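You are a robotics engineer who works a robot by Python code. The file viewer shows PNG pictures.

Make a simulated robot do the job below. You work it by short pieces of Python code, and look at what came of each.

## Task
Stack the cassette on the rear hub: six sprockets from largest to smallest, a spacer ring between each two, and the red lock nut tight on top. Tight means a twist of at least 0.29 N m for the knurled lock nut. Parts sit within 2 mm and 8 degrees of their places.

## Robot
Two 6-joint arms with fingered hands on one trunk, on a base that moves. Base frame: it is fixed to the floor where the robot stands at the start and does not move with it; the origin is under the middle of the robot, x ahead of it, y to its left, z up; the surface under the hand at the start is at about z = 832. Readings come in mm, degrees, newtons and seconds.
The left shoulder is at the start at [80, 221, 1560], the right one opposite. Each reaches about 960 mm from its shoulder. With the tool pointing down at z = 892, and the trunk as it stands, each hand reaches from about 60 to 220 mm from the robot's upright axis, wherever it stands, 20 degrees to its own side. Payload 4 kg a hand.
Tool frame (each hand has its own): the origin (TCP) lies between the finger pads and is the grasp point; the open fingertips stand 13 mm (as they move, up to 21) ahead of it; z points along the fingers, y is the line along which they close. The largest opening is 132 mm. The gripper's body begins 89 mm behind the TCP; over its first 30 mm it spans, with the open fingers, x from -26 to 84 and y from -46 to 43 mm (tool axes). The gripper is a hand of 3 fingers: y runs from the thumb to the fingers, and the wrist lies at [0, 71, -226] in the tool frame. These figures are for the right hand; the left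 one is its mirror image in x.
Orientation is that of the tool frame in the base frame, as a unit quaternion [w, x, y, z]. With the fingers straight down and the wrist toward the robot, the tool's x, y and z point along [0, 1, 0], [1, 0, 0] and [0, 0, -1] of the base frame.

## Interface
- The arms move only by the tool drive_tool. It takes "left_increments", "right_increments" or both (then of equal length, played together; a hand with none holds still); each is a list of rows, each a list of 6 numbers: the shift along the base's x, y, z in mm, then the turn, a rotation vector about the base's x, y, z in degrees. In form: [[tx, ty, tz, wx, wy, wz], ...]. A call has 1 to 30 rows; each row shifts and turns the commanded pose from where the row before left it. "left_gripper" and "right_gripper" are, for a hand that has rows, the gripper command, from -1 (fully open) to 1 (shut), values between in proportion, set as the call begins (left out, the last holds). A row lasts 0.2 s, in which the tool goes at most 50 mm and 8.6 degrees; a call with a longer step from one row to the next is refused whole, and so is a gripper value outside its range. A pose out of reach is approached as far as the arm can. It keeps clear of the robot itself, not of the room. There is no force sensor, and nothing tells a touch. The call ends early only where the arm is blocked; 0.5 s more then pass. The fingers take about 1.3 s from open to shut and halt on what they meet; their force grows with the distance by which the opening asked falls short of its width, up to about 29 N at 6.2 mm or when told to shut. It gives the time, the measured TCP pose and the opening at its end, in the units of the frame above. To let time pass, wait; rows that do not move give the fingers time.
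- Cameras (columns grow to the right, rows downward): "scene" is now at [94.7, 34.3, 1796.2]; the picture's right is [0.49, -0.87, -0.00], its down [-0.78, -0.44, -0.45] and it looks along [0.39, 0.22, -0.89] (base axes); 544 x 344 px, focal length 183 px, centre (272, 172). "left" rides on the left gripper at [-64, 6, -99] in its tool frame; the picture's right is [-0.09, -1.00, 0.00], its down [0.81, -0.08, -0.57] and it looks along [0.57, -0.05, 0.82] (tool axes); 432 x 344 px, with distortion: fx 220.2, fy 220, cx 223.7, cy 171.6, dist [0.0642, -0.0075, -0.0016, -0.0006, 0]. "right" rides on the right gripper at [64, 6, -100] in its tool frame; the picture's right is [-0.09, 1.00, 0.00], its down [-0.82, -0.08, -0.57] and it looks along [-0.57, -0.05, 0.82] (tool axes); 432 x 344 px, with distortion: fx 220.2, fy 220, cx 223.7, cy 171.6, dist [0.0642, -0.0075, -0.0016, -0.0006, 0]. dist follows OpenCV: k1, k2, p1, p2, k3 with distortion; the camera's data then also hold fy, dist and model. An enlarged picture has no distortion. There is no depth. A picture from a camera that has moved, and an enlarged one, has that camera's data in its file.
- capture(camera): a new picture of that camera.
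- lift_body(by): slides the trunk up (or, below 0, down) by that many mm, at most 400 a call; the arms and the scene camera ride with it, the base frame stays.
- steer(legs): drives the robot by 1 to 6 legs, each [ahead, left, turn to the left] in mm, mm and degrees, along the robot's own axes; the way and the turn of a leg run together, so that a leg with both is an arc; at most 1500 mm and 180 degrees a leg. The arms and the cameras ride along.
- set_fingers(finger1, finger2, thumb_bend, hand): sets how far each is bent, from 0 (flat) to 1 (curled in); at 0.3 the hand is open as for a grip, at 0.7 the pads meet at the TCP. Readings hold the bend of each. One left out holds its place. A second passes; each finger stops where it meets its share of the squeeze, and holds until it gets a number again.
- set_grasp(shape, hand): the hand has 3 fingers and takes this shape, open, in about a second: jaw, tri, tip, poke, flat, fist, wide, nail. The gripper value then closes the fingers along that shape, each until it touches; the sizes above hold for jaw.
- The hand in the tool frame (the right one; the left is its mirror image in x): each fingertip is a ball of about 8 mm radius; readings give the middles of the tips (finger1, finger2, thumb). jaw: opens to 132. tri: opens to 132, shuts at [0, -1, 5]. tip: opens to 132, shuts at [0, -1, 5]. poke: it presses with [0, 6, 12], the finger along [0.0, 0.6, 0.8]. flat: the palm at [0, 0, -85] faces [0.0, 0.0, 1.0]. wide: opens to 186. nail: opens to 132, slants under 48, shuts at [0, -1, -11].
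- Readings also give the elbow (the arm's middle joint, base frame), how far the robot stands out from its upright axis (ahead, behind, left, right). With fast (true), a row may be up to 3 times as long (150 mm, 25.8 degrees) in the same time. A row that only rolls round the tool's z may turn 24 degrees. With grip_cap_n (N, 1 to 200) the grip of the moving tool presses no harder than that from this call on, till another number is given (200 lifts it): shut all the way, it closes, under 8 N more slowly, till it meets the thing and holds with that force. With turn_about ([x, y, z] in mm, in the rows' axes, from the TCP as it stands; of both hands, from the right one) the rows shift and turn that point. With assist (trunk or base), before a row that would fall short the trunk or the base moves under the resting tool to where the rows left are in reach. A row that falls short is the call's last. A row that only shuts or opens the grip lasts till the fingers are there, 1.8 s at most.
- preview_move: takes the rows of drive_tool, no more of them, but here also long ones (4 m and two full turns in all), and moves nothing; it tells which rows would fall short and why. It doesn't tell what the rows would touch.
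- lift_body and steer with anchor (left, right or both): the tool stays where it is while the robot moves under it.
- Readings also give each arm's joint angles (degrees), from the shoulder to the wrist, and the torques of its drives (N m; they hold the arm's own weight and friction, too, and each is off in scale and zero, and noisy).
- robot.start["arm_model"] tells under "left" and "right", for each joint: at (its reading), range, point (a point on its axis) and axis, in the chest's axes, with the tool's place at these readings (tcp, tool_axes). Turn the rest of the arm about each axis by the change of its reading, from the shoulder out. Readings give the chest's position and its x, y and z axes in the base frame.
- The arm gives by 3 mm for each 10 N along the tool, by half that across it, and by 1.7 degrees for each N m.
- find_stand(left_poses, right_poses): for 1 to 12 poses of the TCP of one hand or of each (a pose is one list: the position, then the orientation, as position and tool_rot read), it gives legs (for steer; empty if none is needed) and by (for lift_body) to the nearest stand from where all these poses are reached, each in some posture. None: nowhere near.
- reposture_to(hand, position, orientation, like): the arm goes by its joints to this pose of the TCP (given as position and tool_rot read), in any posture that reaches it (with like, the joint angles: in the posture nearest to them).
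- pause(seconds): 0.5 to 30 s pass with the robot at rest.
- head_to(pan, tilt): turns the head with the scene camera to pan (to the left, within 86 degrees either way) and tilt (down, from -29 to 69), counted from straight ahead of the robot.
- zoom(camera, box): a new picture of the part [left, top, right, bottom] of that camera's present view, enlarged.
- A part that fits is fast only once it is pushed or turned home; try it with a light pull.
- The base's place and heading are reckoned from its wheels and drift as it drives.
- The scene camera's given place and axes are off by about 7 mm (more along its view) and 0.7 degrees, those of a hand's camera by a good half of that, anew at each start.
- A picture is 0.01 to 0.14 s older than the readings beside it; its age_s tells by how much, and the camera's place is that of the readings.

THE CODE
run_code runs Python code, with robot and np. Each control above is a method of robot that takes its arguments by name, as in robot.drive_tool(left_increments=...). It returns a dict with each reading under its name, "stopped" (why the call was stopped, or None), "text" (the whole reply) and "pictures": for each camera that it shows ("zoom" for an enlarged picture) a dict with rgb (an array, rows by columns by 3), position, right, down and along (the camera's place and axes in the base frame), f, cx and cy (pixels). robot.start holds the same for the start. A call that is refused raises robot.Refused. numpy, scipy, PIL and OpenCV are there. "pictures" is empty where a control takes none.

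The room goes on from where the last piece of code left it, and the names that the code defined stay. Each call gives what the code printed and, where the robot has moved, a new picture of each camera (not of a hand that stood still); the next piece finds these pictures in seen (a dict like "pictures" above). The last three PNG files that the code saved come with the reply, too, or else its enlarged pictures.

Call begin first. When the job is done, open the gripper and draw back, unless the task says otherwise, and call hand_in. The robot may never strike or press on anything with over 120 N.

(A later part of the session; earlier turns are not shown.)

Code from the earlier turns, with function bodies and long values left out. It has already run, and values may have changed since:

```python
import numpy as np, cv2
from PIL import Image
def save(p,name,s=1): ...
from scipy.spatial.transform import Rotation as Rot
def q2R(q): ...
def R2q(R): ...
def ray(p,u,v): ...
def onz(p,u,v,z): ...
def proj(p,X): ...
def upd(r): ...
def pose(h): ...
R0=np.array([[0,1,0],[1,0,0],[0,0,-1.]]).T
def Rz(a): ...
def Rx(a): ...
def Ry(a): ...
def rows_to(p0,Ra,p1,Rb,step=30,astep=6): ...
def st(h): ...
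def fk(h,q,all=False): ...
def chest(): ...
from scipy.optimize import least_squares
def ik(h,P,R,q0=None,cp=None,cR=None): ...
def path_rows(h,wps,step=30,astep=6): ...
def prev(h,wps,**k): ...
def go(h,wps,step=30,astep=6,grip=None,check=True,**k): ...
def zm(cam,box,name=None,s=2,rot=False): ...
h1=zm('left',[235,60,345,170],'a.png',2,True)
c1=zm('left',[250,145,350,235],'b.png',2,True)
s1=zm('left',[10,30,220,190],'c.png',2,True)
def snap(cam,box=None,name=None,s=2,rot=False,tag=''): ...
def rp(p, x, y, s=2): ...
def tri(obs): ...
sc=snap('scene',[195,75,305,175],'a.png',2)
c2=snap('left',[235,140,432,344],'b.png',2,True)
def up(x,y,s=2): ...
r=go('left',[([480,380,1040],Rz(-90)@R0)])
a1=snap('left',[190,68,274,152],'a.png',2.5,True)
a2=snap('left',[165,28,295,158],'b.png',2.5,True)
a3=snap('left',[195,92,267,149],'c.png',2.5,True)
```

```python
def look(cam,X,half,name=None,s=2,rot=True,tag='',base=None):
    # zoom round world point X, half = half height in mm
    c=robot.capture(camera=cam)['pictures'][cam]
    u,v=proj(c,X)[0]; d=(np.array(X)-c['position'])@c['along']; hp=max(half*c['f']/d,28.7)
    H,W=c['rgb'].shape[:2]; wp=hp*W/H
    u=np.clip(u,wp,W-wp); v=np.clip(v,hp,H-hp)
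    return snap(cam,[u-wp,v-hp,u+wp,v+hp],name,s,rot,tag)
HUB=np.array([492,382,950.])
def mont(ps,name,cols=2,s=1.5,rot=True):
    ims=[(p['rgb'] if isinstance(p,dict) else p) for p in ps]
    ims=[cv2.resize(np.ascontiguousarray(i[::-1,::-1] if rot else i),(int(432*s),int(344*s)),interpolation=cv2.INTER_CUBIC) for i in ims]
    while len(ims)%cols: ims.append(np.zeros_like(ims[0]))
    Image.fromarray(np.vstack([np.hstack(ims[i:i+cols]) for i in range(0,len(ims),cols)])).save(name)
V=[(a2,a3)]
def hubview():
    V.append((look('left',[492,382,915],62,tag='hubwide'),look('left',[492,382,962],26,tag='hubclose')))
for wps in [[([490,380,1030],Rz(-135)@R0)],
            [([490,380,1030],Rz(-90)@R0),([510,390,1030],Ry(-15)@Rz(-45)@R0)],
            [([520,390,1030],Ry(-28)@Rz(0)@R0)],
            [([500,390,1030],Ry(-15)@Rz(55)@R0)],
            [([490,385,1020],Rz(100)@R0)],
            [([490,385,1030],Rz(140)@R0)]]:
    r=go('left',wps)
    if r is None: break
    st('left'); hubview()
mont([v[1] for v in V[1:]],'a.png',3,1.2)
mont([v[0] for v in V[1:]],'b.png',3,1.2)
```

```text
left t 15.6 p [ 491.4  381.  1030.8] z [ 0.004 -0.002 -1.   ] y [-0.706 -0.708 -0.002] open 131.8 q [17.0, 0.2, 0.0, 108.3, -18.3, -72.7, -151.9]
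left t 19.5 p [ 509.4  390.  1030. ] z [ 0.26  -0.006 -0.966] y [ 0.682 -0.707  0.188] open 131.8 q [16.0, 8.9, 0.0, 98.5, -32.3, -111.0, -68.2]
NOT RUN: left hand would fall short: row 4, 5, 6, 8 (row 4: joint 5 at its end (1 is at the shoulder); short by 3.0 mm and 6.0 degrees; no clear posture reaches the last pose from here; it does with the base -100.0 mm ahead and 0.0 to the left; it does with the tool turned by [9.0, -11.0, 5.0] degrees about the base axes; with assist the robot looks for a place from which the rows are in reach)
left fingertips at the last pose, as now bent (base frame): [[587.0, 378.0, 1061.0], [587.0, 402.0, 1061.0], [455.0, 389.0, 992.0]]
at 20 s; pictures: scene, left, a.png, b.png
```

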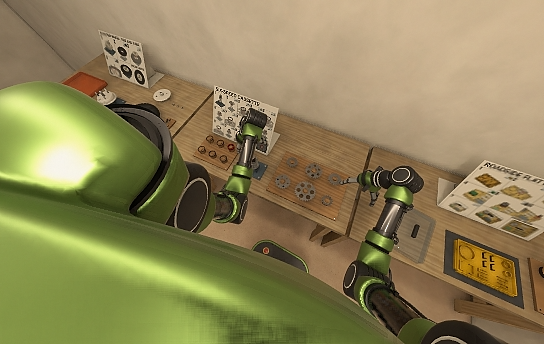

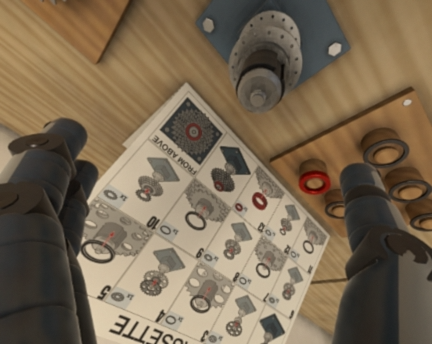

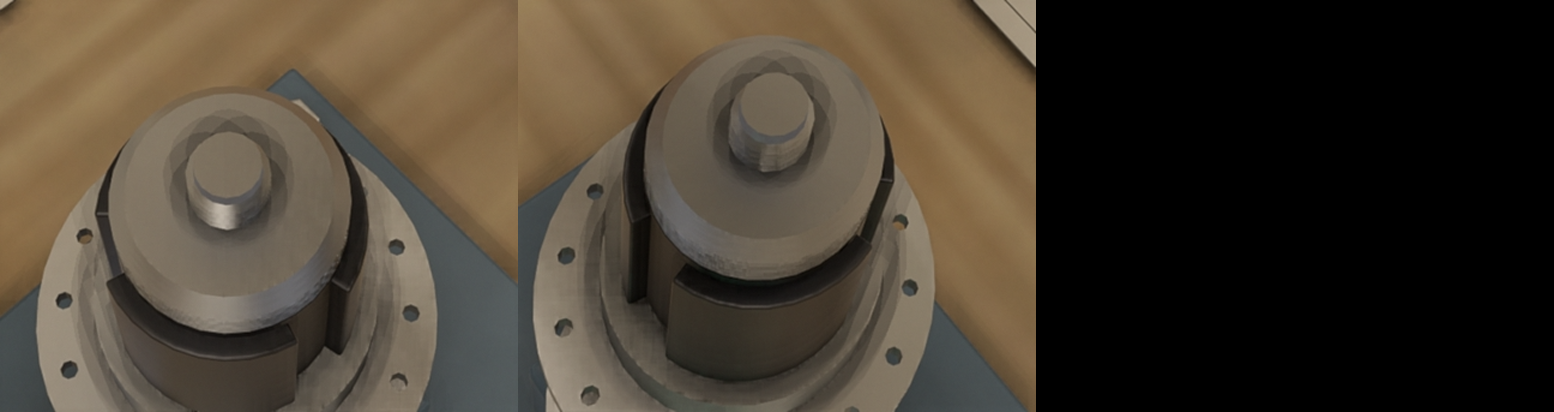

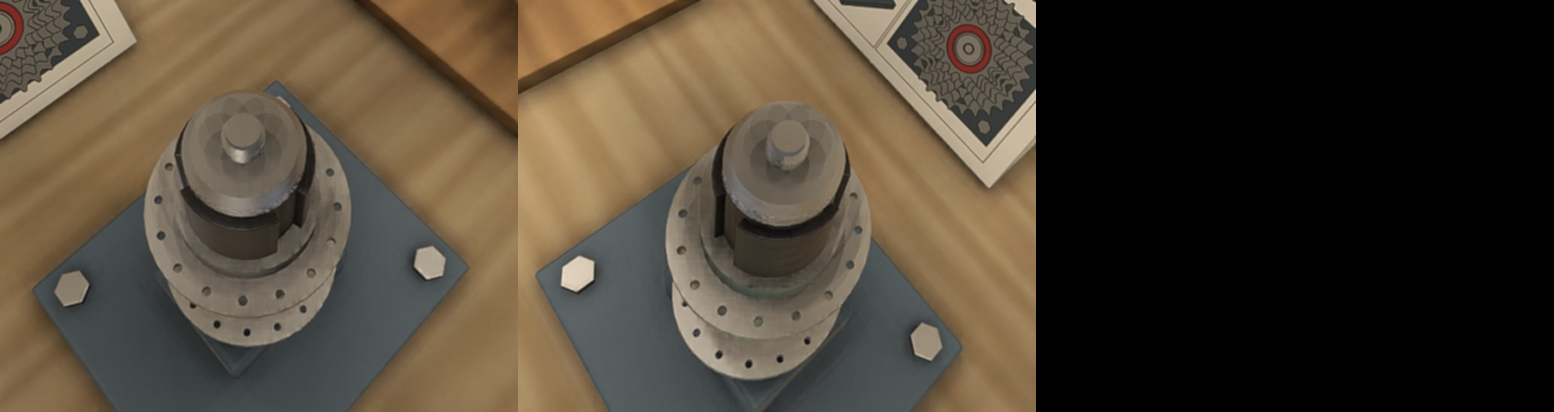

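```python
for wps in [[([540,390,1080],Ry(-35)@Rz(-45)@R0),([560,390,1085],Ry(-45)@Rz(0)@R0),([540,390,1080],Ry(-35)@Rz(45)@R0),([505,390,1030],Ry(-12)@Rz(60)@R0)],
            [([490,385,1015],Rz(95)@R0)],
            [([490,385,1030],Rz(140)@R0)],
            [([450,385,1070],Rz(110)@R0)]]:
    r=go('left',wps)
    if r is None: break
    st('left'); hubview()
mont([v[1] for v in V[3:]],'a.png',2,1.5)
mont([v[0] for v in V[3:]],'b.png',2,1.5)
```

```text
NOT RUN: left hand would fall short: row 16, 17, 18, 19, 20, 21, 22, 23, 24, 25 (row 16: joint 5 at its end (1 is at the shoulder); short by 4.0 mm and 6.0 degrees; no clear posture reaches the last pose from here; it does with the base -141.0 mm ahead and 141.0 to the left; it does with the tool turned by [25.0, -15.0, 5.0] degrees about the base axes; with assist the robot looks for a place from which the rows are in reach)
left fingertips at the last pose, as now bent (base frame): [[552.0, 448.0, 1036.0], [532.0, 460.0, 1032.0], [469.0, 325.0, 1019.0]]
Traceback (most recent call last):
  File "code14", line 9, in <module>
    mont([v[1] for v in V[3:]],'a.png',2,1.5)
    ~~~~^^^^^^^^^^^^^^^^^^^^^^^^^^^^^^^^^^^^^
  File "code13", line 14, in mont
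    Image.fromarray(np.vstack([np.hstack(ims[i:i+cols]) for i in range(0,len(ims),cols)])).save(name)
                    ~~~~~~~~~^^^^^^^^^^^^^^^^^^^^^^^^^^^^^^^^^^^^^^^^^^^^^^^^^^^^^^^^^^^^
ValueError: need at least one array to concatenate
at 20 s; pictures: scene
```

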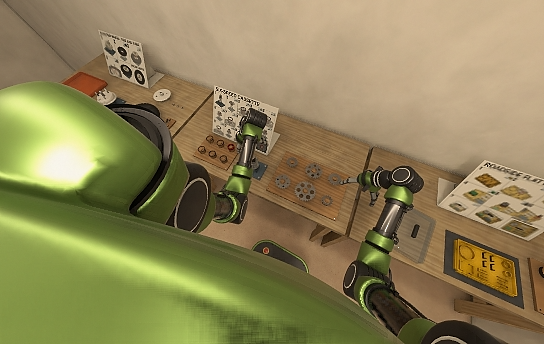

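```python
SP={'21':[487,188],'28':[495,50],'s1':[497,-75],'s2':[640,-65],'24':[636,60],'s3':[629,195]}
r=go('left',[([490,380,1040],Rz(-90)@R0),([480,200,1030],Rz(-100)@R0),([490,188,940],Rz(-100)@R0)])
st('left')
SV={k:[] for k in SP}
SV['21'].append(look('left',SP['21']+[865],50,'a.png',2.5))
SV['21'].append(look('left',SP['21']+[865],20,'b.png',2.5))
```

```text
left t 24.0 p [493.4 189.3 939.9] z [ 0.004 -0.002 -1.   ] y [-0.167 -0.986  0.002] open 131.8 q [-14.2, 4.4, 0.0, 88.1, -40.0, -94.6, -87.9]
at 24 s; pictures: scene, left, a.png, b.png
```

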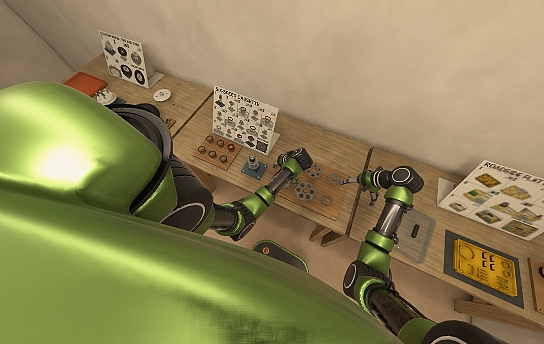

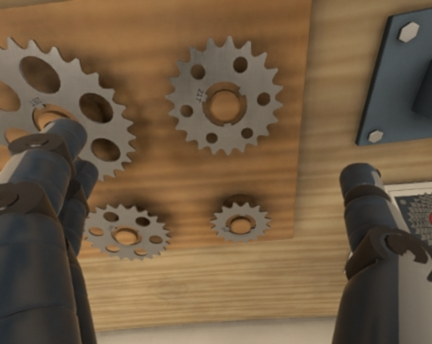

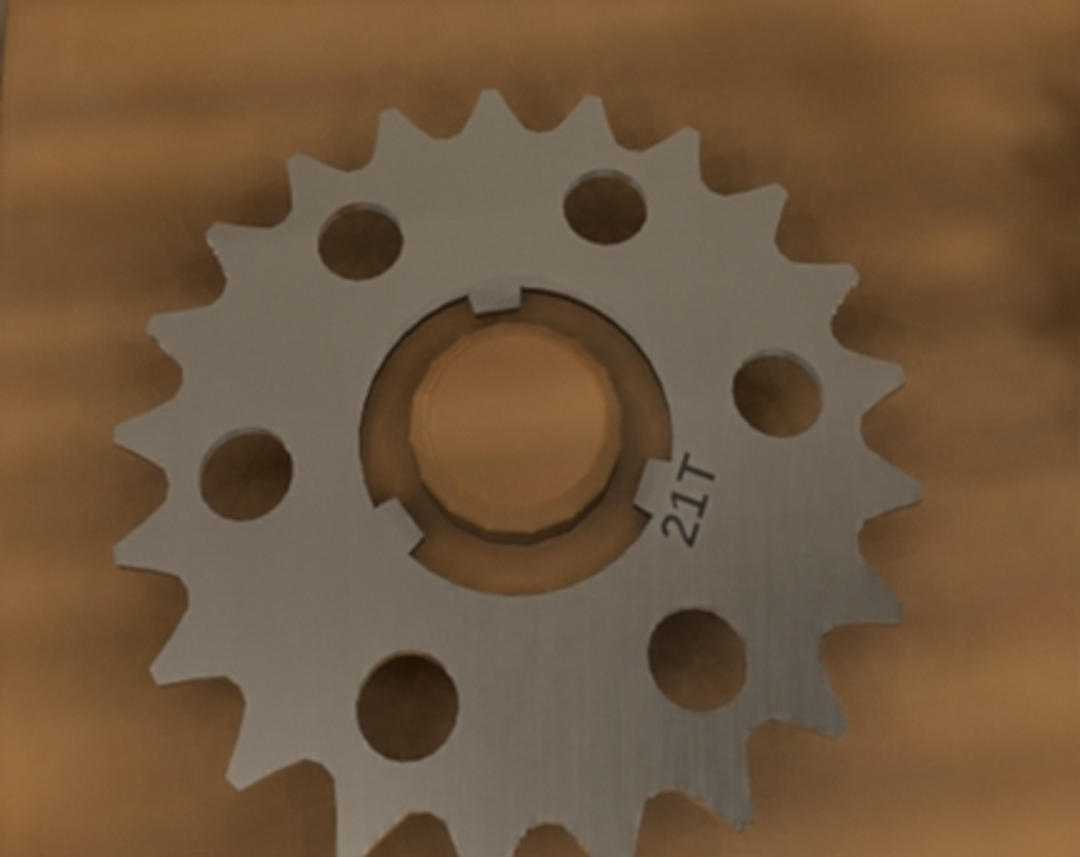

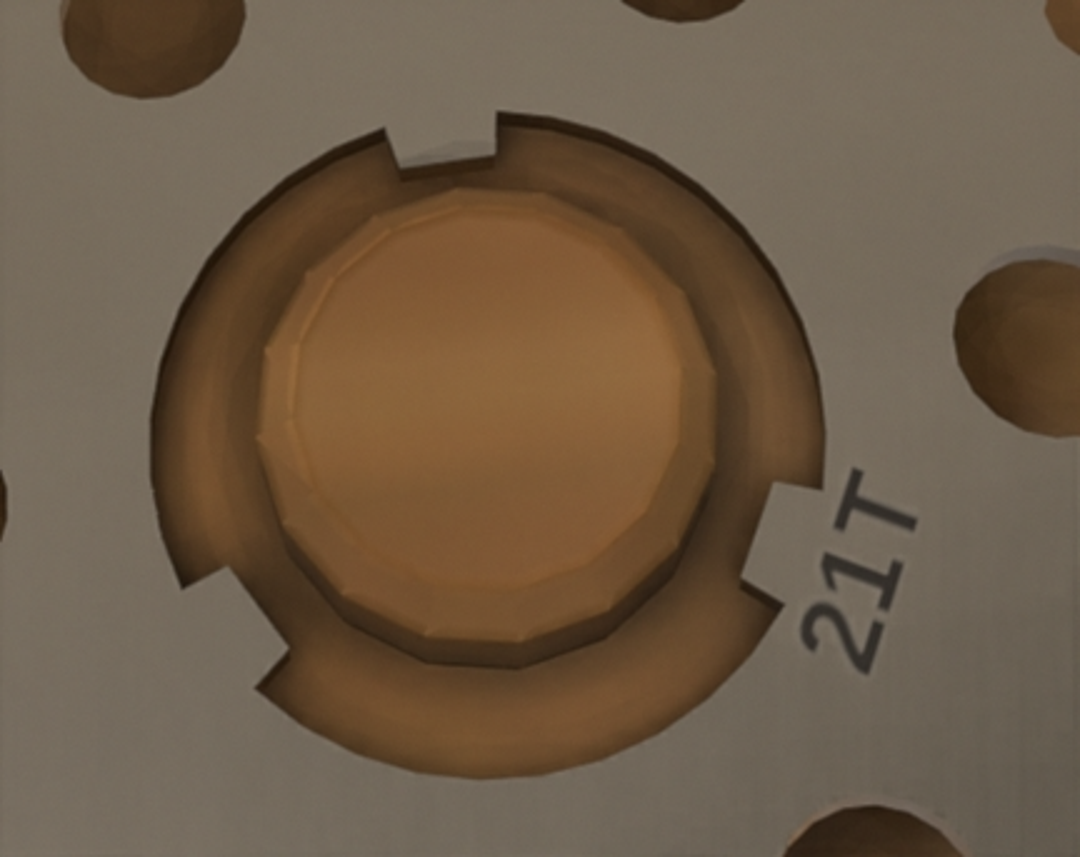

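```python
def spview(k,half=68):
    SV[k].append(look('left',SP[k]+[865],half,tag='sp'+k)); SV[k].append(look('left',SP[k]+[865],20,tag='spc'+k))
r=go('right',[([480,-260,1040],Rz(-100)@R0)])
r=go('left',[([590,190,940],Rz(-100)@R0)]); spview('s3',45); spview('21',55)
r=go('left',[([585,75,945],Rz(-110)@R0)]); spview('24',60); spview('28'); spview('s2',50)
r=go('left',[([480,60,940],Rz(-110)@R0)]); spview('28'); spview('24',60); spview('s1',45)
st('left')
mont([SV[k][i] for k,i in [('s3',0),('24',0),('s2',0),('21',2),('28',2),('s1',0)]],'a.png',3,1.2)
```

```text
left t 30.3 p [481.   61.2 941.3] z [ 0.002  0.002 -1.   ] y [-0.345 -0.939 -0.002] open 131.8 q [-31.1, 8.5, 0.0, 83.2, -39.7, -98.2, -82.5]
at 30 s; pictures: scene, right, left, a.png
```

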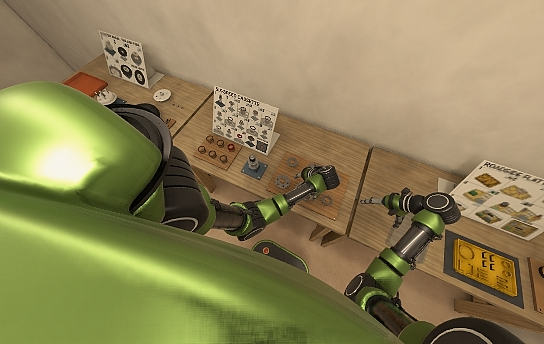

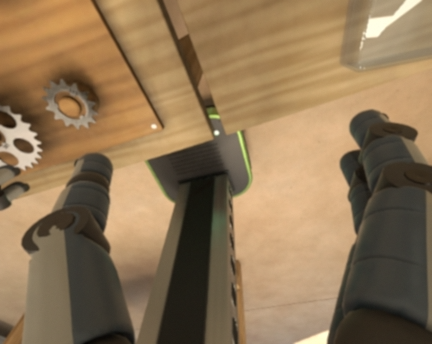

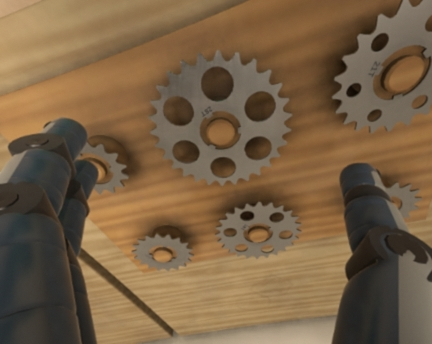

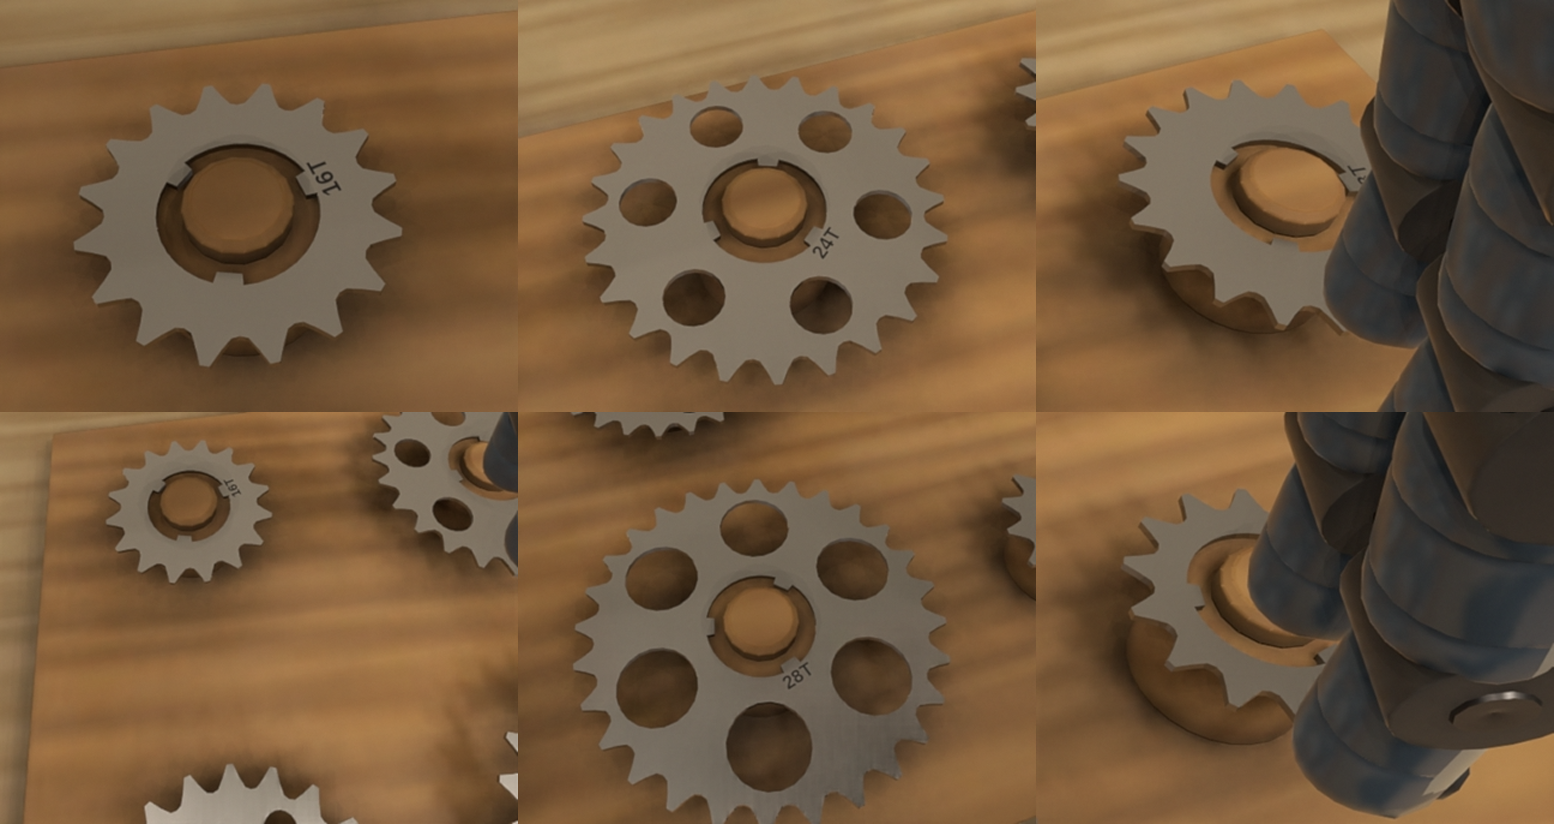

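```python
save(V[1][0]['rgb'][::-1,::-1],'a.png',2.5); save(V[2][0]['rgb'][::-1,::-1],'b.png',2.5)
mont([V[1][1],V[2][1]],'c.png',2,2)
```

```text
at 30 s; pictures: a.png, b.png, c.png
```

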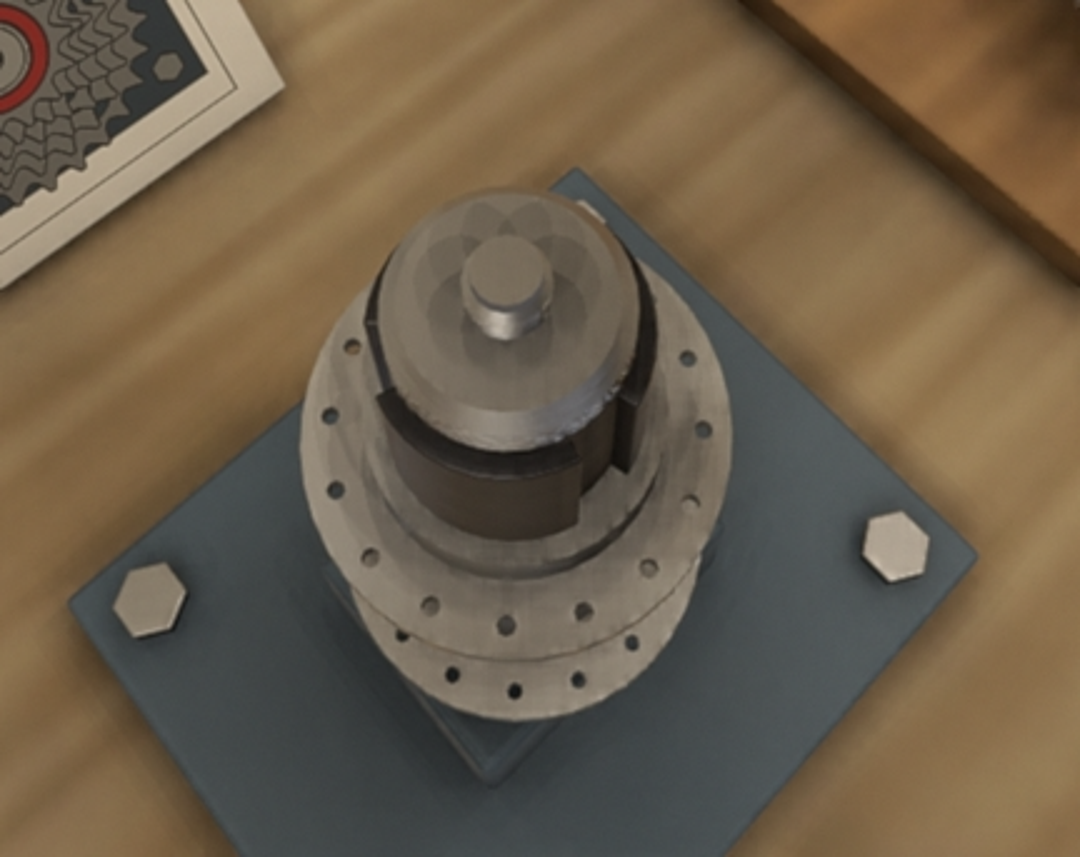

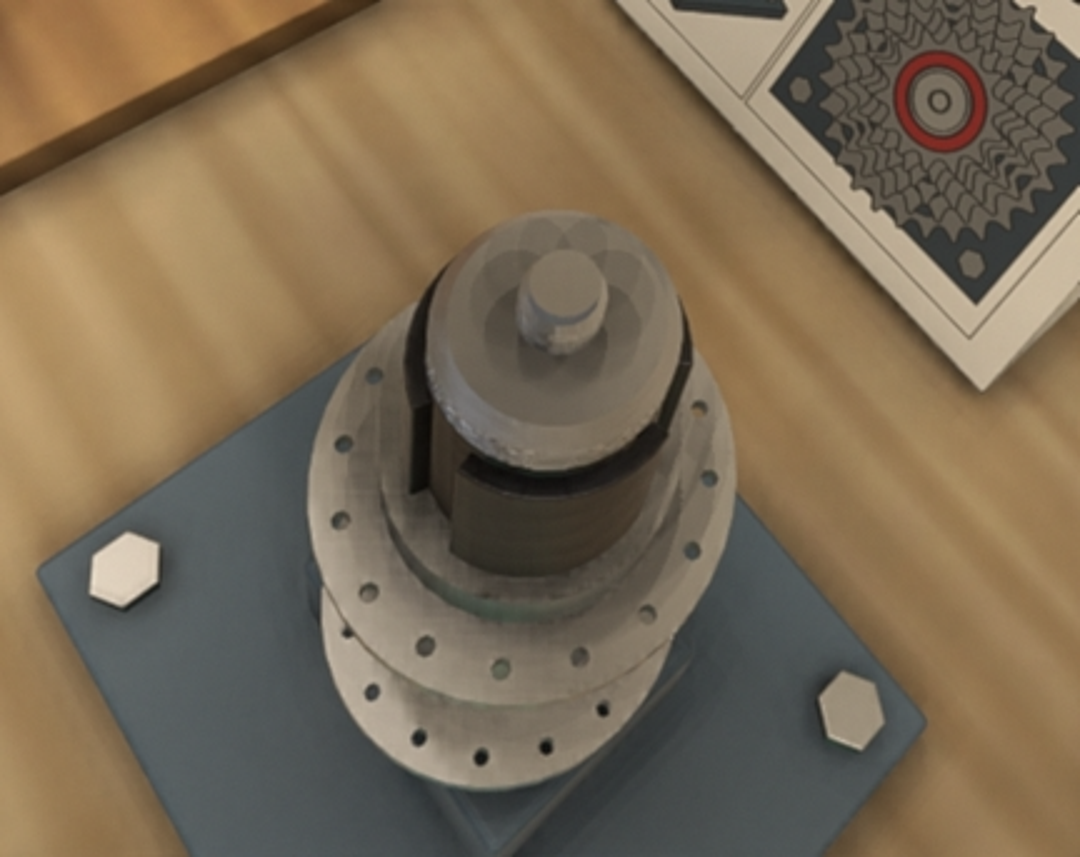

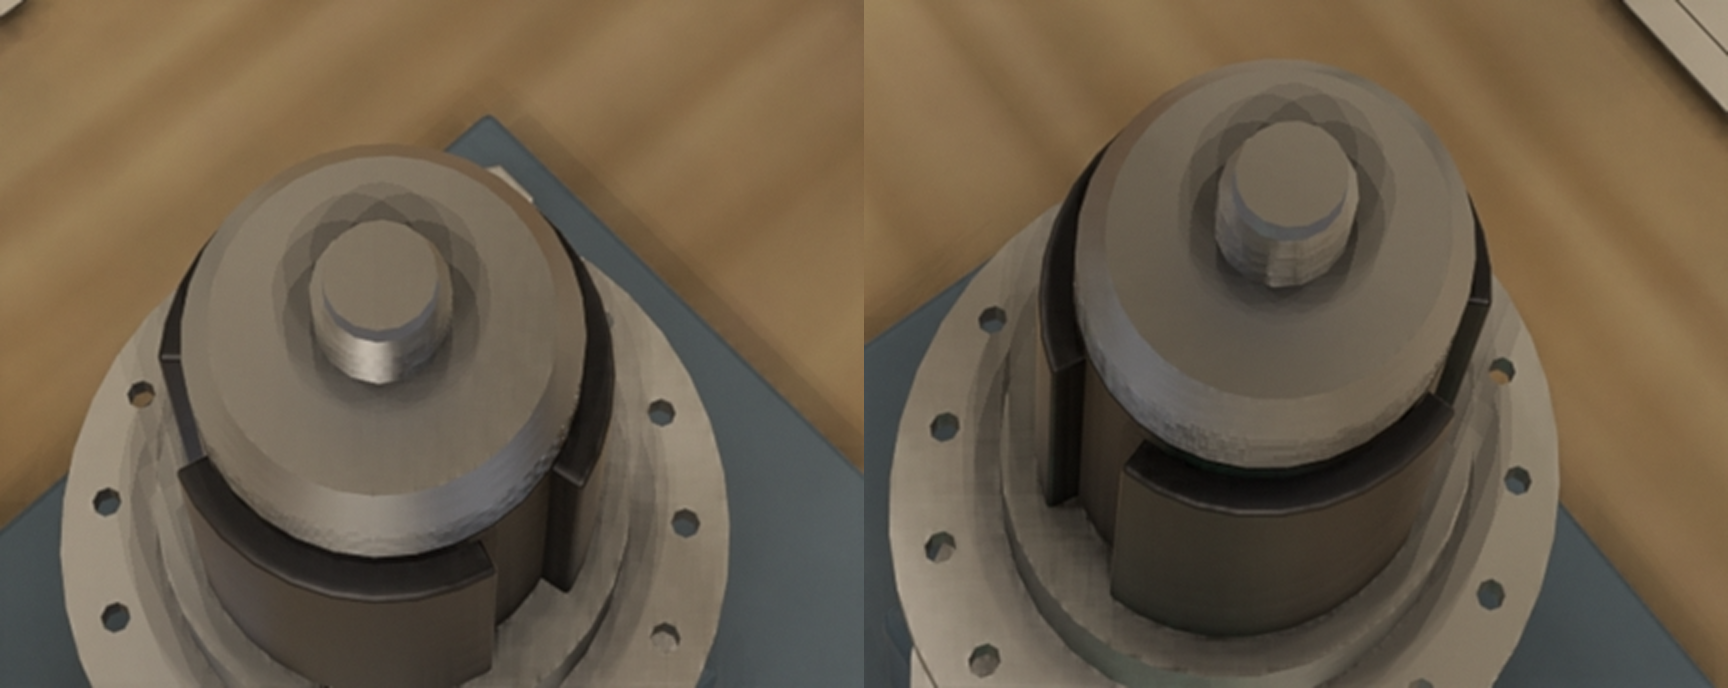

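```python
obs=[]
def add(p,s,up_,lo,bolts,stub):
    for k,xy in up_.items(): obs.append((p,('u',k),rp(p,*xy,s)))
    for k,xy in lo.items(): obs.append((p,('l',k),rp(p,*xy,s)))
    for k,xy in bolts.items(): obs.append((p,('b',k),rp(p,*xy,s)))
    obs.append((p,('s',0),rp(p,*stub,s)))
add(a2,2.5,{8:(531,477),7:(461,461),6:(406,419),5:(373,359),4:(368,294),3:(388,233),9:(602,466),10:(662,426),11:(701,370),12:(713,304),13:(699,241)},{8:(542,559),7:(484,545),6:(437,508),9:(600,549),10:(651,516),11:(683,467)},{(1,1):(312,247),(1,-1):(815,262),(-1,1):(247,703),(-1,-1):(843,724)},(526,141))
add(V[1][0],2.5,{6:(506,624),5:(430,605),4:(370,556),3:(335,489),2:(330,415),1:(352,346),7:(583,611),8:(649,567),9:(691,502),10:(703,429),11:(687,358)},{6:(515,691),5:(452,675),7:(578,679),8:(632,642)},{(1,1):(150,598),(-1,-1):(896,545)},(505,271))
add(V[2][0],2.5,{10:(501,668),9:(425,645),8:(369,591),7:(340,519),6:(343,443),5:(374,375),11:(580,656),12:(647,613),13:(692,550),14:(709,478),15:(699,408)},{10:(481,757),9:(419,737),8:(372,692),11:(546,746),12:(603,709)},{(-1,1):(125,568),(1,-1):(851,709)},(562,283))
add(h1,2,{8:(376,331),7:(333,323),6:(303,300),5:(289,267),4:(294,231),9:(422,325),10:(466,305),11:(499,274),12:(516,238),13:(516,204),14:(500,175)},{},{(-1,1):(222,578),(-1,-1):(646,594),(1,-1):(684,298)},(354,82))
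def camR(p):
    M=np.array([p['right'],p['down'],p['along']]).T; U,_,Vt=np.linalg.svd(M); return U@Vt
def corr(p,m,n=None):
    # m: mount error in camera frame (3 mm,3 deg); n: world-frame noise about the TCP
    C=camR(p); o=np.array(p['position'])+C@m[:3]; C=C@Rot.from_rotvec(m[3:],degrees=True).as_matrix()
    if n is not None:
        piv=np.array(p['position'])+camR(p)[:,2]*115
        Rn=Rot.from_rotvec(n[3:],degrees=True).as_matrix(); o=piv+Rn@(o-piv)+n[:3]; C=Rn@C
    q=dict(p); q['position']=o; q['right'],q['down'],q['along']=C.T; return q
views=[a2,V[1][0],V[2][0],h1]
def hubpt(g,key):
    cx,cy,a0,ru,zu,rl,zl,bx,by,zb,zs=g; t,k=key
    if t=='u': a=np.radians(k*22.5); v=[ru*np.cos(a),ru*np.sin(a),zu]
    if t=='l': a=np.radians(k*22.5); v=[rl*np.cos(a),rl*np.sin(a),zl]
    if t=='b': v=[k[0]*bx,k[1]*by,zb]
    if t=='s': v=[0,0,zs]
    return Rz(a0)@v+[cx,cy,0]
def res(x):
    g=x[:11]; m=x[11:17]; N=x[17:].reshape(-1,6); out=[]
    cs={id(p):corr(p,m,N[i]) for i,p in enumerate(views)}
    for p,key,uv in obs: out+=list((proj(cs[id(p)],hubpt(g,key))[0]-uv)/0.4)
    return np.r_[out,m[:3]/2.5,m[3:]/.3,(N[:,:3]/.5).ravel(),(N[:,3:]/.15).ravel()]
x0=np.r_[492,382,3,26,930,26,880,42,52,842,980,np.zeros(6+6*len(views))]
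s=least_squares(res,x0,loss='soft_l1')
print(s.x[:11].round(2)); print(s.x[11:17].round(2)); print(s.x[17:].reshape(-1,6).round(2))
e=res(s.x)[:2*len(obs)].reshape(-1,2)*.4; print(np.sqrt((e**2).mean()),np.abs(e).max())
print(np.sqrt(np.diag(np.linalg.inv(s.jac.T@s.jac)))[:17].round(2))
```

```text
[492.54 386.88   3.66  25.21 926.01  25.16 875.82  42.91  52.91 838.29
 977.63]
[-0.81 -2.54 -1.07 -0.5   0.47 -0.04]
[[-0.14 -0.75  0.24  0.05 -0.01 -0.01]
 [ 0.19  0.09 -0.94  0.09  0.05  0.02]
 [ 0.13  0.05  0.23  0.08 -0.04  0.  ]
 [-0.17  0.32  0.01 -0.04 -0.09  0.05]]
0.203881467396286 0.85742704738405
[0.58 0.63 0.24 0.14 2.65 0.15 2.79 0.25 0.3  2.92 2.56 0.78 1.45 2.19
 0.13 0.17 0.19]
at 30 s; pictures: none, as the robot has not moved
```

```python
G=s.x[:11].copy(); MT={'left':s.x[11:17].copy(),'right':np.zeros(6)}; NV=s.x[17:].reshape(-1,6)
cA=corr(a3,MT['left'],NV[0]); cB=corr(V[1][1],MT['left'],NV[1]); cC=corr(V[2][1],MT['left'],NV[2])
def cyl(X): d=X[:2]-G[:2]; return np.array([np.hypot(*d),(np.degrees(np.arctan2(d[1],d[0]))-G[2])%360,X[2]]).round(2)
def T(a=None,b=None,c=None):
    o=[]
    if a: o.append((cA,*rp(a3,*a,2.5)))
    if b: o.append((cB,*rp(a3,*b,2)))
    if c: o.append((cC,*rp(a3,c[0]-864,c[1],2)))
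    X,e=tri(o); print(cyl(X),e)
T((443,586),(493,574),(1054,371))
T((606,590),(583,486),(1125,468))
T((470,741),(491,670),(1051,504))
T((612,745),(567,591),(1111,592))
T((481,707),None,(1078,495))
T((600,710),(543,577),None)
T((266,232),(178,469),None)
T((824,248),None,(1452,408))
def fitcirc(pts,r0,z0):
    def f(x): return [np.hypot(*(onz(p,u,v,x[1])[:2]-G[:2]))-x[0] for p,u,v in pts]
    s=least_squares(f,[r0,z0]); print(s.x.round(2),np.abs(s.fun).max().round(2))
A=lambda *xy:(cA,*rp(a3,*xy,2.5)); B=lambda *xy:(cB,*rp(a3,*xy,2)); Cc=lambda x,y:(cC,*rp(a3,x-864,y,2))
fitcirc([A(535,457),A(304,250),A(763,250),A(535,38),B(380,495),B(380,156),Cc(1280,399)],13,970)
fitcirc([A(535,541),A(400,505),A(680,512),B(380,556),Cc(1270,468)],15,965)
fitcirc([A(540,25),B(380,144),Cc(1285,59),A(273,270),A(797,270)],15,968)
fitcirc([A(555,805),A(400,762),A(700,776),Cc(1250,668),Cc(1050,592)],21,932)
fitcirc([A(530,107),A(530,243),A(454,175),A(604,180)],4,978)
```

```text
[ 16.91 164.61 960.54] [array([ 0.6, -1.6]), array([0.7, 1.9]), array([ 0.3, -0.1])]
[ 16.99 195.28 960.98] [array([ 0.3, -1.4]), array([0.5, 1.3]), array([0.2, 0.2])]
[ 16.93 165.01 933.85] [array([ 0.4, -1.2]), array([0.9, 1.9]), array([ 0.8, -0.5])]
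[ 16.96 194.84 934.17] [array([ 0.3, -0.9]), array([0.1, 0.7]), array([-0.1,  0.3])]
[ 14.46 164.83 933.21] [array([-0.2, -0.5]), array([-0.3,  0.6])]
[ 14.81 193.84 934.72] [array([ 0.2, -0.4]), array([0.1, 0.4])]
[ 16.92  73.84 960.39] [array([ 0.3, -0.5]), array([0.1, 0.5])]
[ 16.86 284.74 961.26] [array([-0. , -0.1]), array([-0. ,  0.1])]
[ 12.62 970.24] 0.16
[ 14.78 963.51] 0.42
[ 14.52 968.34] 0.06
[ 19.86 933.79] 0.5
[  3.99 978.3 ] 0.09
at 30 s; pictures: none, as the robot has not moved
```

```python
def cc(p): return corr(p,MT[p.get('cam','left')])
def rect(p,c,half,z,ppm=8,R=None):
    # top view, picture up = +x, picture left = +y
    n=int(2*half*ppm); t=(np.arange(n)+.5)/ppm-half
    YY,XX=np.meshgrid(-t,-t)
    L=np.stack([XX.ravel(),YY.ravel(),0*XX.ravel()],1)
    if R is not None: L=L@R.T
    uv=proj(p,L+[c[0],c[1],z]).astype(np.float32).reshape(n,n,2)
    return cv2.remap(p['rgb'],uv[...,0],uv[...,1],cv2.INTER_CUBIC)
# heights: bore of 28T seen in two views
ps=[cc(SV['28'][i]) for i in (0,2)]
print([p['position'] for p in ps])
ims=[rect(p,SP['28'],70,862,6) for p in ps]+[rect(cc(s1|{'cam':'left'}),SP['28'],70,862,6)]
save(np.hstack(ims),'a.png',0.65)
ps=[cc(SV['24'][i]) for i in (0,2)]
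save(np.hstack([rect(p,SP['24'],60,862,7) for p in ps]),'b.png')
```

```text
[array([ 522.09019048,   94.10987841, 1043.91683792]), array([ 415.09174761,   78.30615704, 1039.60996486])]
at 30 s; pictures: a.png, b.png
```

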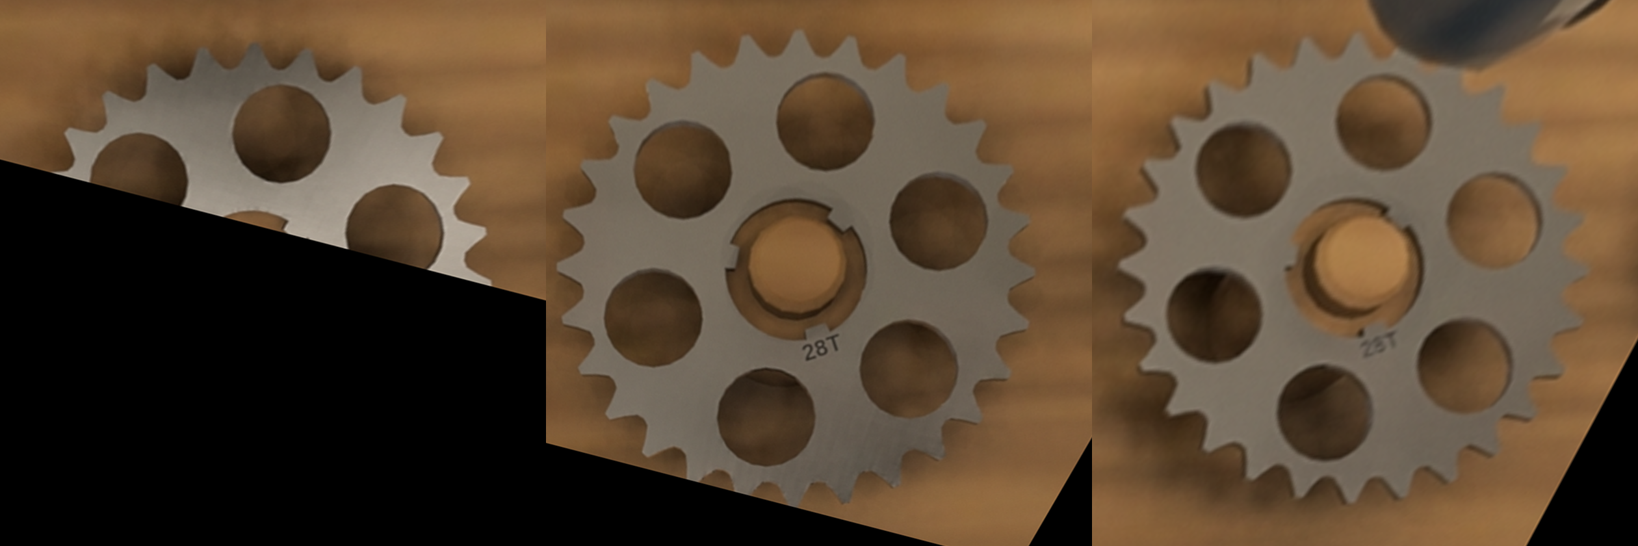

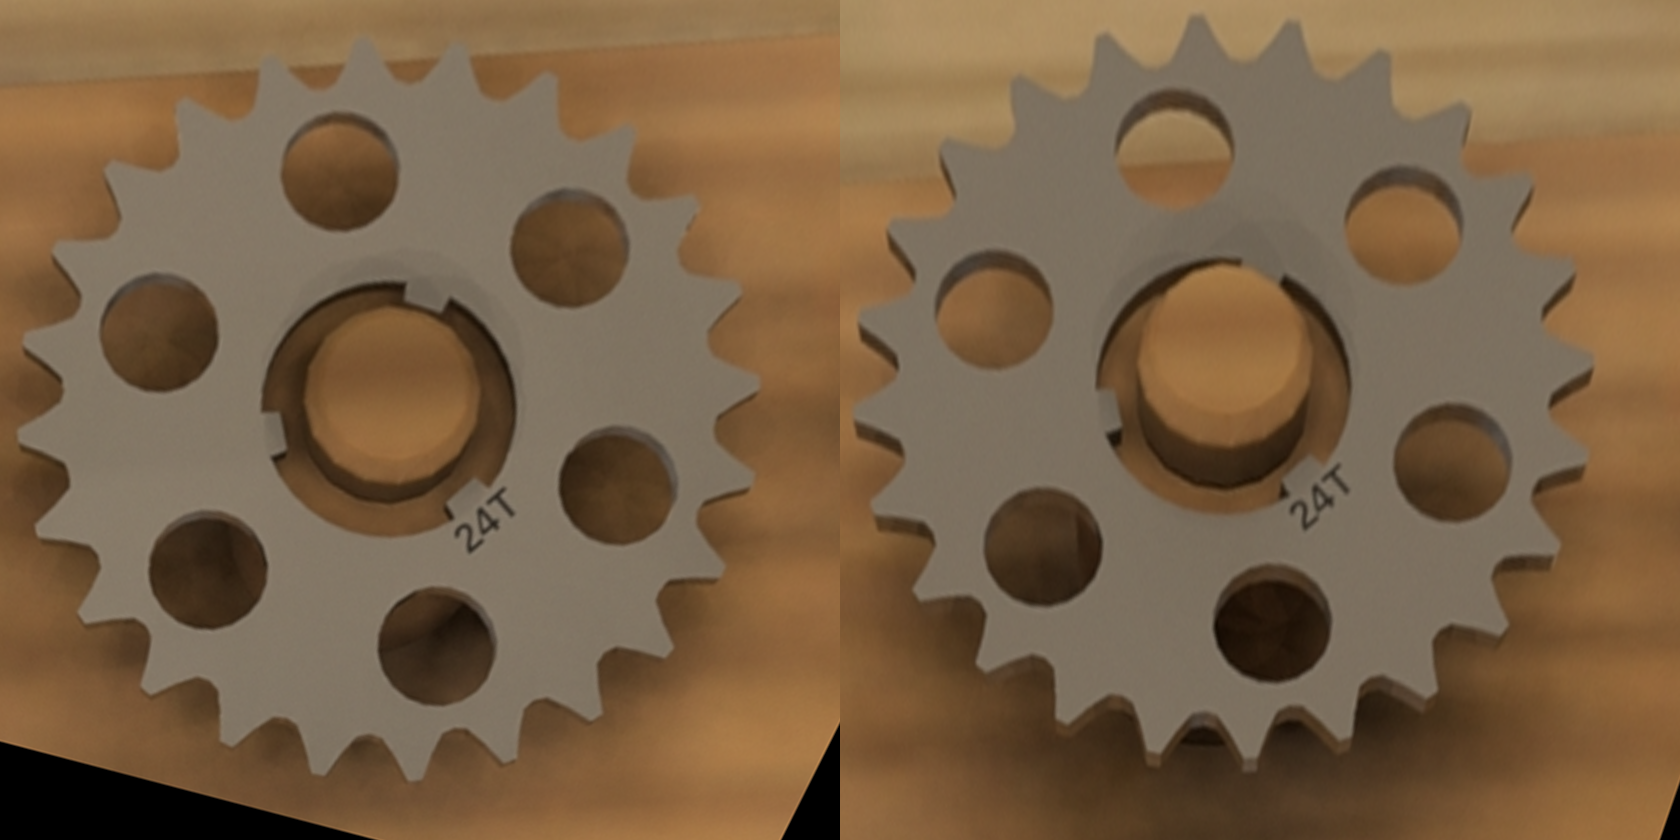

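```python
from scipy.ndimage import map_coordinates, gaussian_filter
def prep(p):
    if '_im' not in p:
        im=p['rgb'].astype(np.float32); im=np.log(im+12)
        p['_im']=[gaussian_filter(im[...,c],0.6) for c in range(3)]
    return p['_im']
def search(p,uv,n,rng,thr=0.012):
    ims=prep(p); H,W=ims[0].shape; t=np.arange(-rng-1,rng+1.01,.25)
    tg=np.stack([-n[:,1],n[:,0]],1); pr=0
    for o in (-.8,0,.8):
        xy=uv[:,None]+t[None,:,None]*n[:,None]+o*tg[:,None]
        pr=pr+np.stack([map_coordinates(i,[xy[...,1],xy[...,0]],order=1,mode='nearest') for i in ims],-1)/3
    g=(pr[:,4:]-pr[:,:-4]); tt=t[2:-2]
    lum=g.mean(-1); ch=g-lum[...,None]
    m=np.sqrt(lum**2+3*(ch**2).sum(-1))
    w=m*np.exp(-.5*(tt/rng/.9)**2)
    k=np.clip(w[:,1:-1].argmax(1)+1,2,len(tt)-3); i=np.arange(len(k))
    for _ in range(3):
        k=np.clip(k+(m[i,k+1]>m[i,k]).astype(int)-(m[i,k-1]>m[i,k]).astype(int),2,len(tt)-3)
    a,b,c=m[i,k-2],m[i,k],m[i,k+2]; den=a-2*b+c
    d=tt[k]+np.clip(np.where(den<-1e-9,.5*(a-c)/np.minimum(den,-1e-9),0),-1,1)*.5
    ok=(b>thr)&(k>2)&(k<len(tt)-3)&(uv[:,0]>3)&(uv[:,0]<W-4)&(uv[:,1]>3)&(uv[:,1]<H-4)
    return d,ok,b
def edgefit(ps,model,x0,free,rngs=(8,5,3,2,2),prior=None,thr=0.012,ret=False):
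    x=np.array(x0,float); free=list(free)
    for rng in rngs:
        D=[]
        for p in ps:
            X,Tn,ok0,aux=model(x,p,None)
            uv=proj(p,X); t=proj(p,X+.05*Tn)-uv; t/=np.linalg.norm(t,axis=1)[:,None]+1e-12; n=np.stack([t[:,1],-t[:,0]],1)
            d,ok,b=search(p,uv,n,rng,thr); ok&=ok0
            if 'mask' in p:
                ok&=p['mask'][np.clip(uv[:,1].astype(int),0,p['mask'].shape[0]-1),np.clip(uv[:,0].astype(int),0,p['mask'].shape[1]-1)]
            D.append((p,uv+d[:,None]*n,n,ok,aux))
        def f(y):
            xx=x.copy(); xx[free]=y
            o=[((proj(p,model(xx,p,aux)[0])-e)*n).sum(1)[ok] for p,e,n,ok,aux in D]
            if prior is not None: o.append(prior(xx))
            return np.concatenate(o)
        s=least_squares(f,x[free],loss='cauchy',f_scale=max(.4,rng/5),max_nfev=25); x[free]=s.x
    r=s.fun; info='n %d inl %.2f med %.2f'%(len(r),(np.abs(r)<.7).mean(),np.median(np.abs(r)))
    return (x,info,D) if ret else (x,info)
def overlay(p,Xs,name=None,s=2.5,rot=True,cols=[(0,255,0),(255,0,0),(0,200,255),(255,255,0)],rad=1):
    im=cv2.resize(p['rgb'],None,fx=s,fy=s,interpolation=cv2.INTER_CUBIC)
    for X,c in zip(Xs,cols):
        for u,v in proj(p,X):
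            if abs(u)<3000 and abs(v)<3000: cv2.circle(im,(int(((u+.5)*s-.5)*16),int(((v+.5)*s-.5)*16)),int(rad*16),c,-1,cv2.LINE_AA,4)
    if rot: im=np.ascontiguousarray(im[::-1,::-1])
    if name: Image.fromarray(im).save(name)
    return im
def poseR(x): return Rot.from_rotvec([x[4],x[5],0],degrees=True).as_matrix()@Rz(x[3])
# x: cx,cy,ztop,ang,tx,ty, rb,rtab,htab,rhc,rh,thick, r0,r1,r2,r3,f1,f2,f3
def sp_contour(N,g):
    rb,rt,ht,rhc,rh,th,r0,r1,r2,r3,f1,f2,f3=g; Rp=12.7/2/np.sin(np.pi/N); P=[];Tn=[];K=[]
    pol=lambda r,a:np.array([r*np.cos(a),r*np.sin(a)])
    def seg(a,b,ts,k):
        for t in ts: P.append(a+(b-a)*t); Tn.append((b-a)/np.linalg.norm(b-a)); K.append(k)
    fr=[0,f1,f2,f3,1-f3,1-f2,1-f1,1]; rr=np.array([r0,r1,r2,r3,r3,r2,r1,r0])+Rp
    vs=[pol(r,f*2*np.pi/N) for r,f in zip(rr,fr)]
    for j in range(7): seg(vs[j],vs[j+1],[.5] if j==3 else [.3,.7],0)
    P0,T0=np.array(P),np.array(Tn); a=np.arange(N)*2*np.pi/N; c,s_=np.cos(a)[:,None],np.sin(a)[:,None]
    rot=lambda Q:np.stack([c*Q[:,0]-s_*Q[:,1],s_*Q[:,0]+c*Q[:,1]],-1).reshape(-1,2)
    PP=[rot(P0)];TT=[rot(T0)];KK=[np.zeros(N*len(P0))]; P=[];Tn=[];K=[]
    for k in range(3):
        a0=np.radians(120*k); h=np.radians(ht)
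        seg(pol(rb,a0+h),pol(rt,a0+h),[.3,.5,.7],2); seg(pol(rt,a0+h),pol(rt,a0-h),[.2,.35,.5,.65,.8],2); seg(pol(rt,a0-h),pol(rb,a0-h),[.3,.5,.7],2)
    PP.append(np.array(P));TT.append(np.array(Tn));KK.append(np.array(K))
    a=np.radians((np.arange(3)[:,None]*120+np.linspace(16,104,30)).ravel())
    PP.append(rb*np.stack([np.cos(a),np.sin(a)],1));TT.append(np.stack([np.sin(a),-np.cos(a)],1));KK.append(np.ones(len(a)))
    if N>=21:
        a=np.radians(np.arange(0,360,12.))
        for k in range(6):
            PP.append(pol(rhc,np.radians(30+60*k))+rh*np.stack([np.cos(a),np.sin(a)],1));TT.append(np.stack([np.sin(a),-np.cos(a)],1));KK.append(np.full(len(a),3))
    return np.vstack(PP),np.vstack(TT),np.concatenate(KK)
_cache={}
def sp_model(N,kinds=(0,1,2,3),toponly=False):
    def m(x,p,aux):
        key=(N,tuple(x[6:]))
        if key not in _cache:
            if len(_cache)>200: _cache.clear()
            _cache[key]=sp_contour(N,x[6:])
        P,Tn,K=_cache[key]; R=poseR(x)
        X=np.c_[P,0*K]@R.T+x[:3]; T3=np.c_[Tn,0*K]@R.T
        if aux is None:
            nn=np.c_[Tn[:,1],-Tn[:,0],0*K]@R.T; aux=((p['position']-X)*nn).sum(1)>0
        X=X-aux[:,None]*x[11]*R[:,2]
        ok=np.isin(K,kinds)
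        if toponly: ok=ok&~aux
        return X,T3,ok,aux
    return m
g24=[17.6,15.1,10,33.5,8.2,2,-4,-3.3,-.8,3,.18,.31,.45]
ps=[cc(SV['24'][i]) for i in (0,1,2,3)]
c=onz(ps[0],*proj(ps[0],[636+12/7,60+30/7,862])[0],867.5)
x0=np.r_[c,-139.5,0,0,g24]
x,info=edgefit(ps[:1],sp_model(24),x0,[0,1,3],(5,3))
x,info=edgefit([ps[0],ps[2]],sp_model(24),x,[0,1,2,3,4,5,6,9,10],(5,3,2)); print(x.round(2),info)
x,info=edgefit(ps[:2],sp_model(24),x,[0,1,3,4,5]+list(range(6,19)),(4,3,2,2)); print(x.round(2),info)
overlay(ps[0],[sp_model(24)(x,ps[0],None)[0]],'a.png',3)
overlay(ps[1],[sp_model(24)(x,ps[1],None)[0]],'b.png',2)
```

```text
[ 6.3451e+02  6.5400e+01  8.6742e+02 -1.3831e+02  1.4000e-01  1.9000e-01
  1.8160e+01  1.5100e+01  1.0000e+01  3.3520e+01  8.4100e+00  2.0000e+00
 -4.0000e+00 -3.3000e+00 -8.0000e-01  3.0000e+00  1.8000e-01  3.1000e-01
  4.5000e-01] n 1152 inl 0.58 med 0.57
[ 6.3413e+02  6.5370e+01  8.6742e+02 -1.3838e+02 -2.0000e-02 -1.8000e-01
  1.7640e+01  1.5110e+01  1.0420e+01  3.3510e+01  8.1900e+00 -7.0000e-02
 -3.5000e+00 -3.0300e+00 -5.6000e-01  2.9700e+00  1.4000e-01  2.9000e-01
  4.3000e-01] n 859 inl 0.98 med 0.16
at 30 s; pictures: a.png, b.png
```

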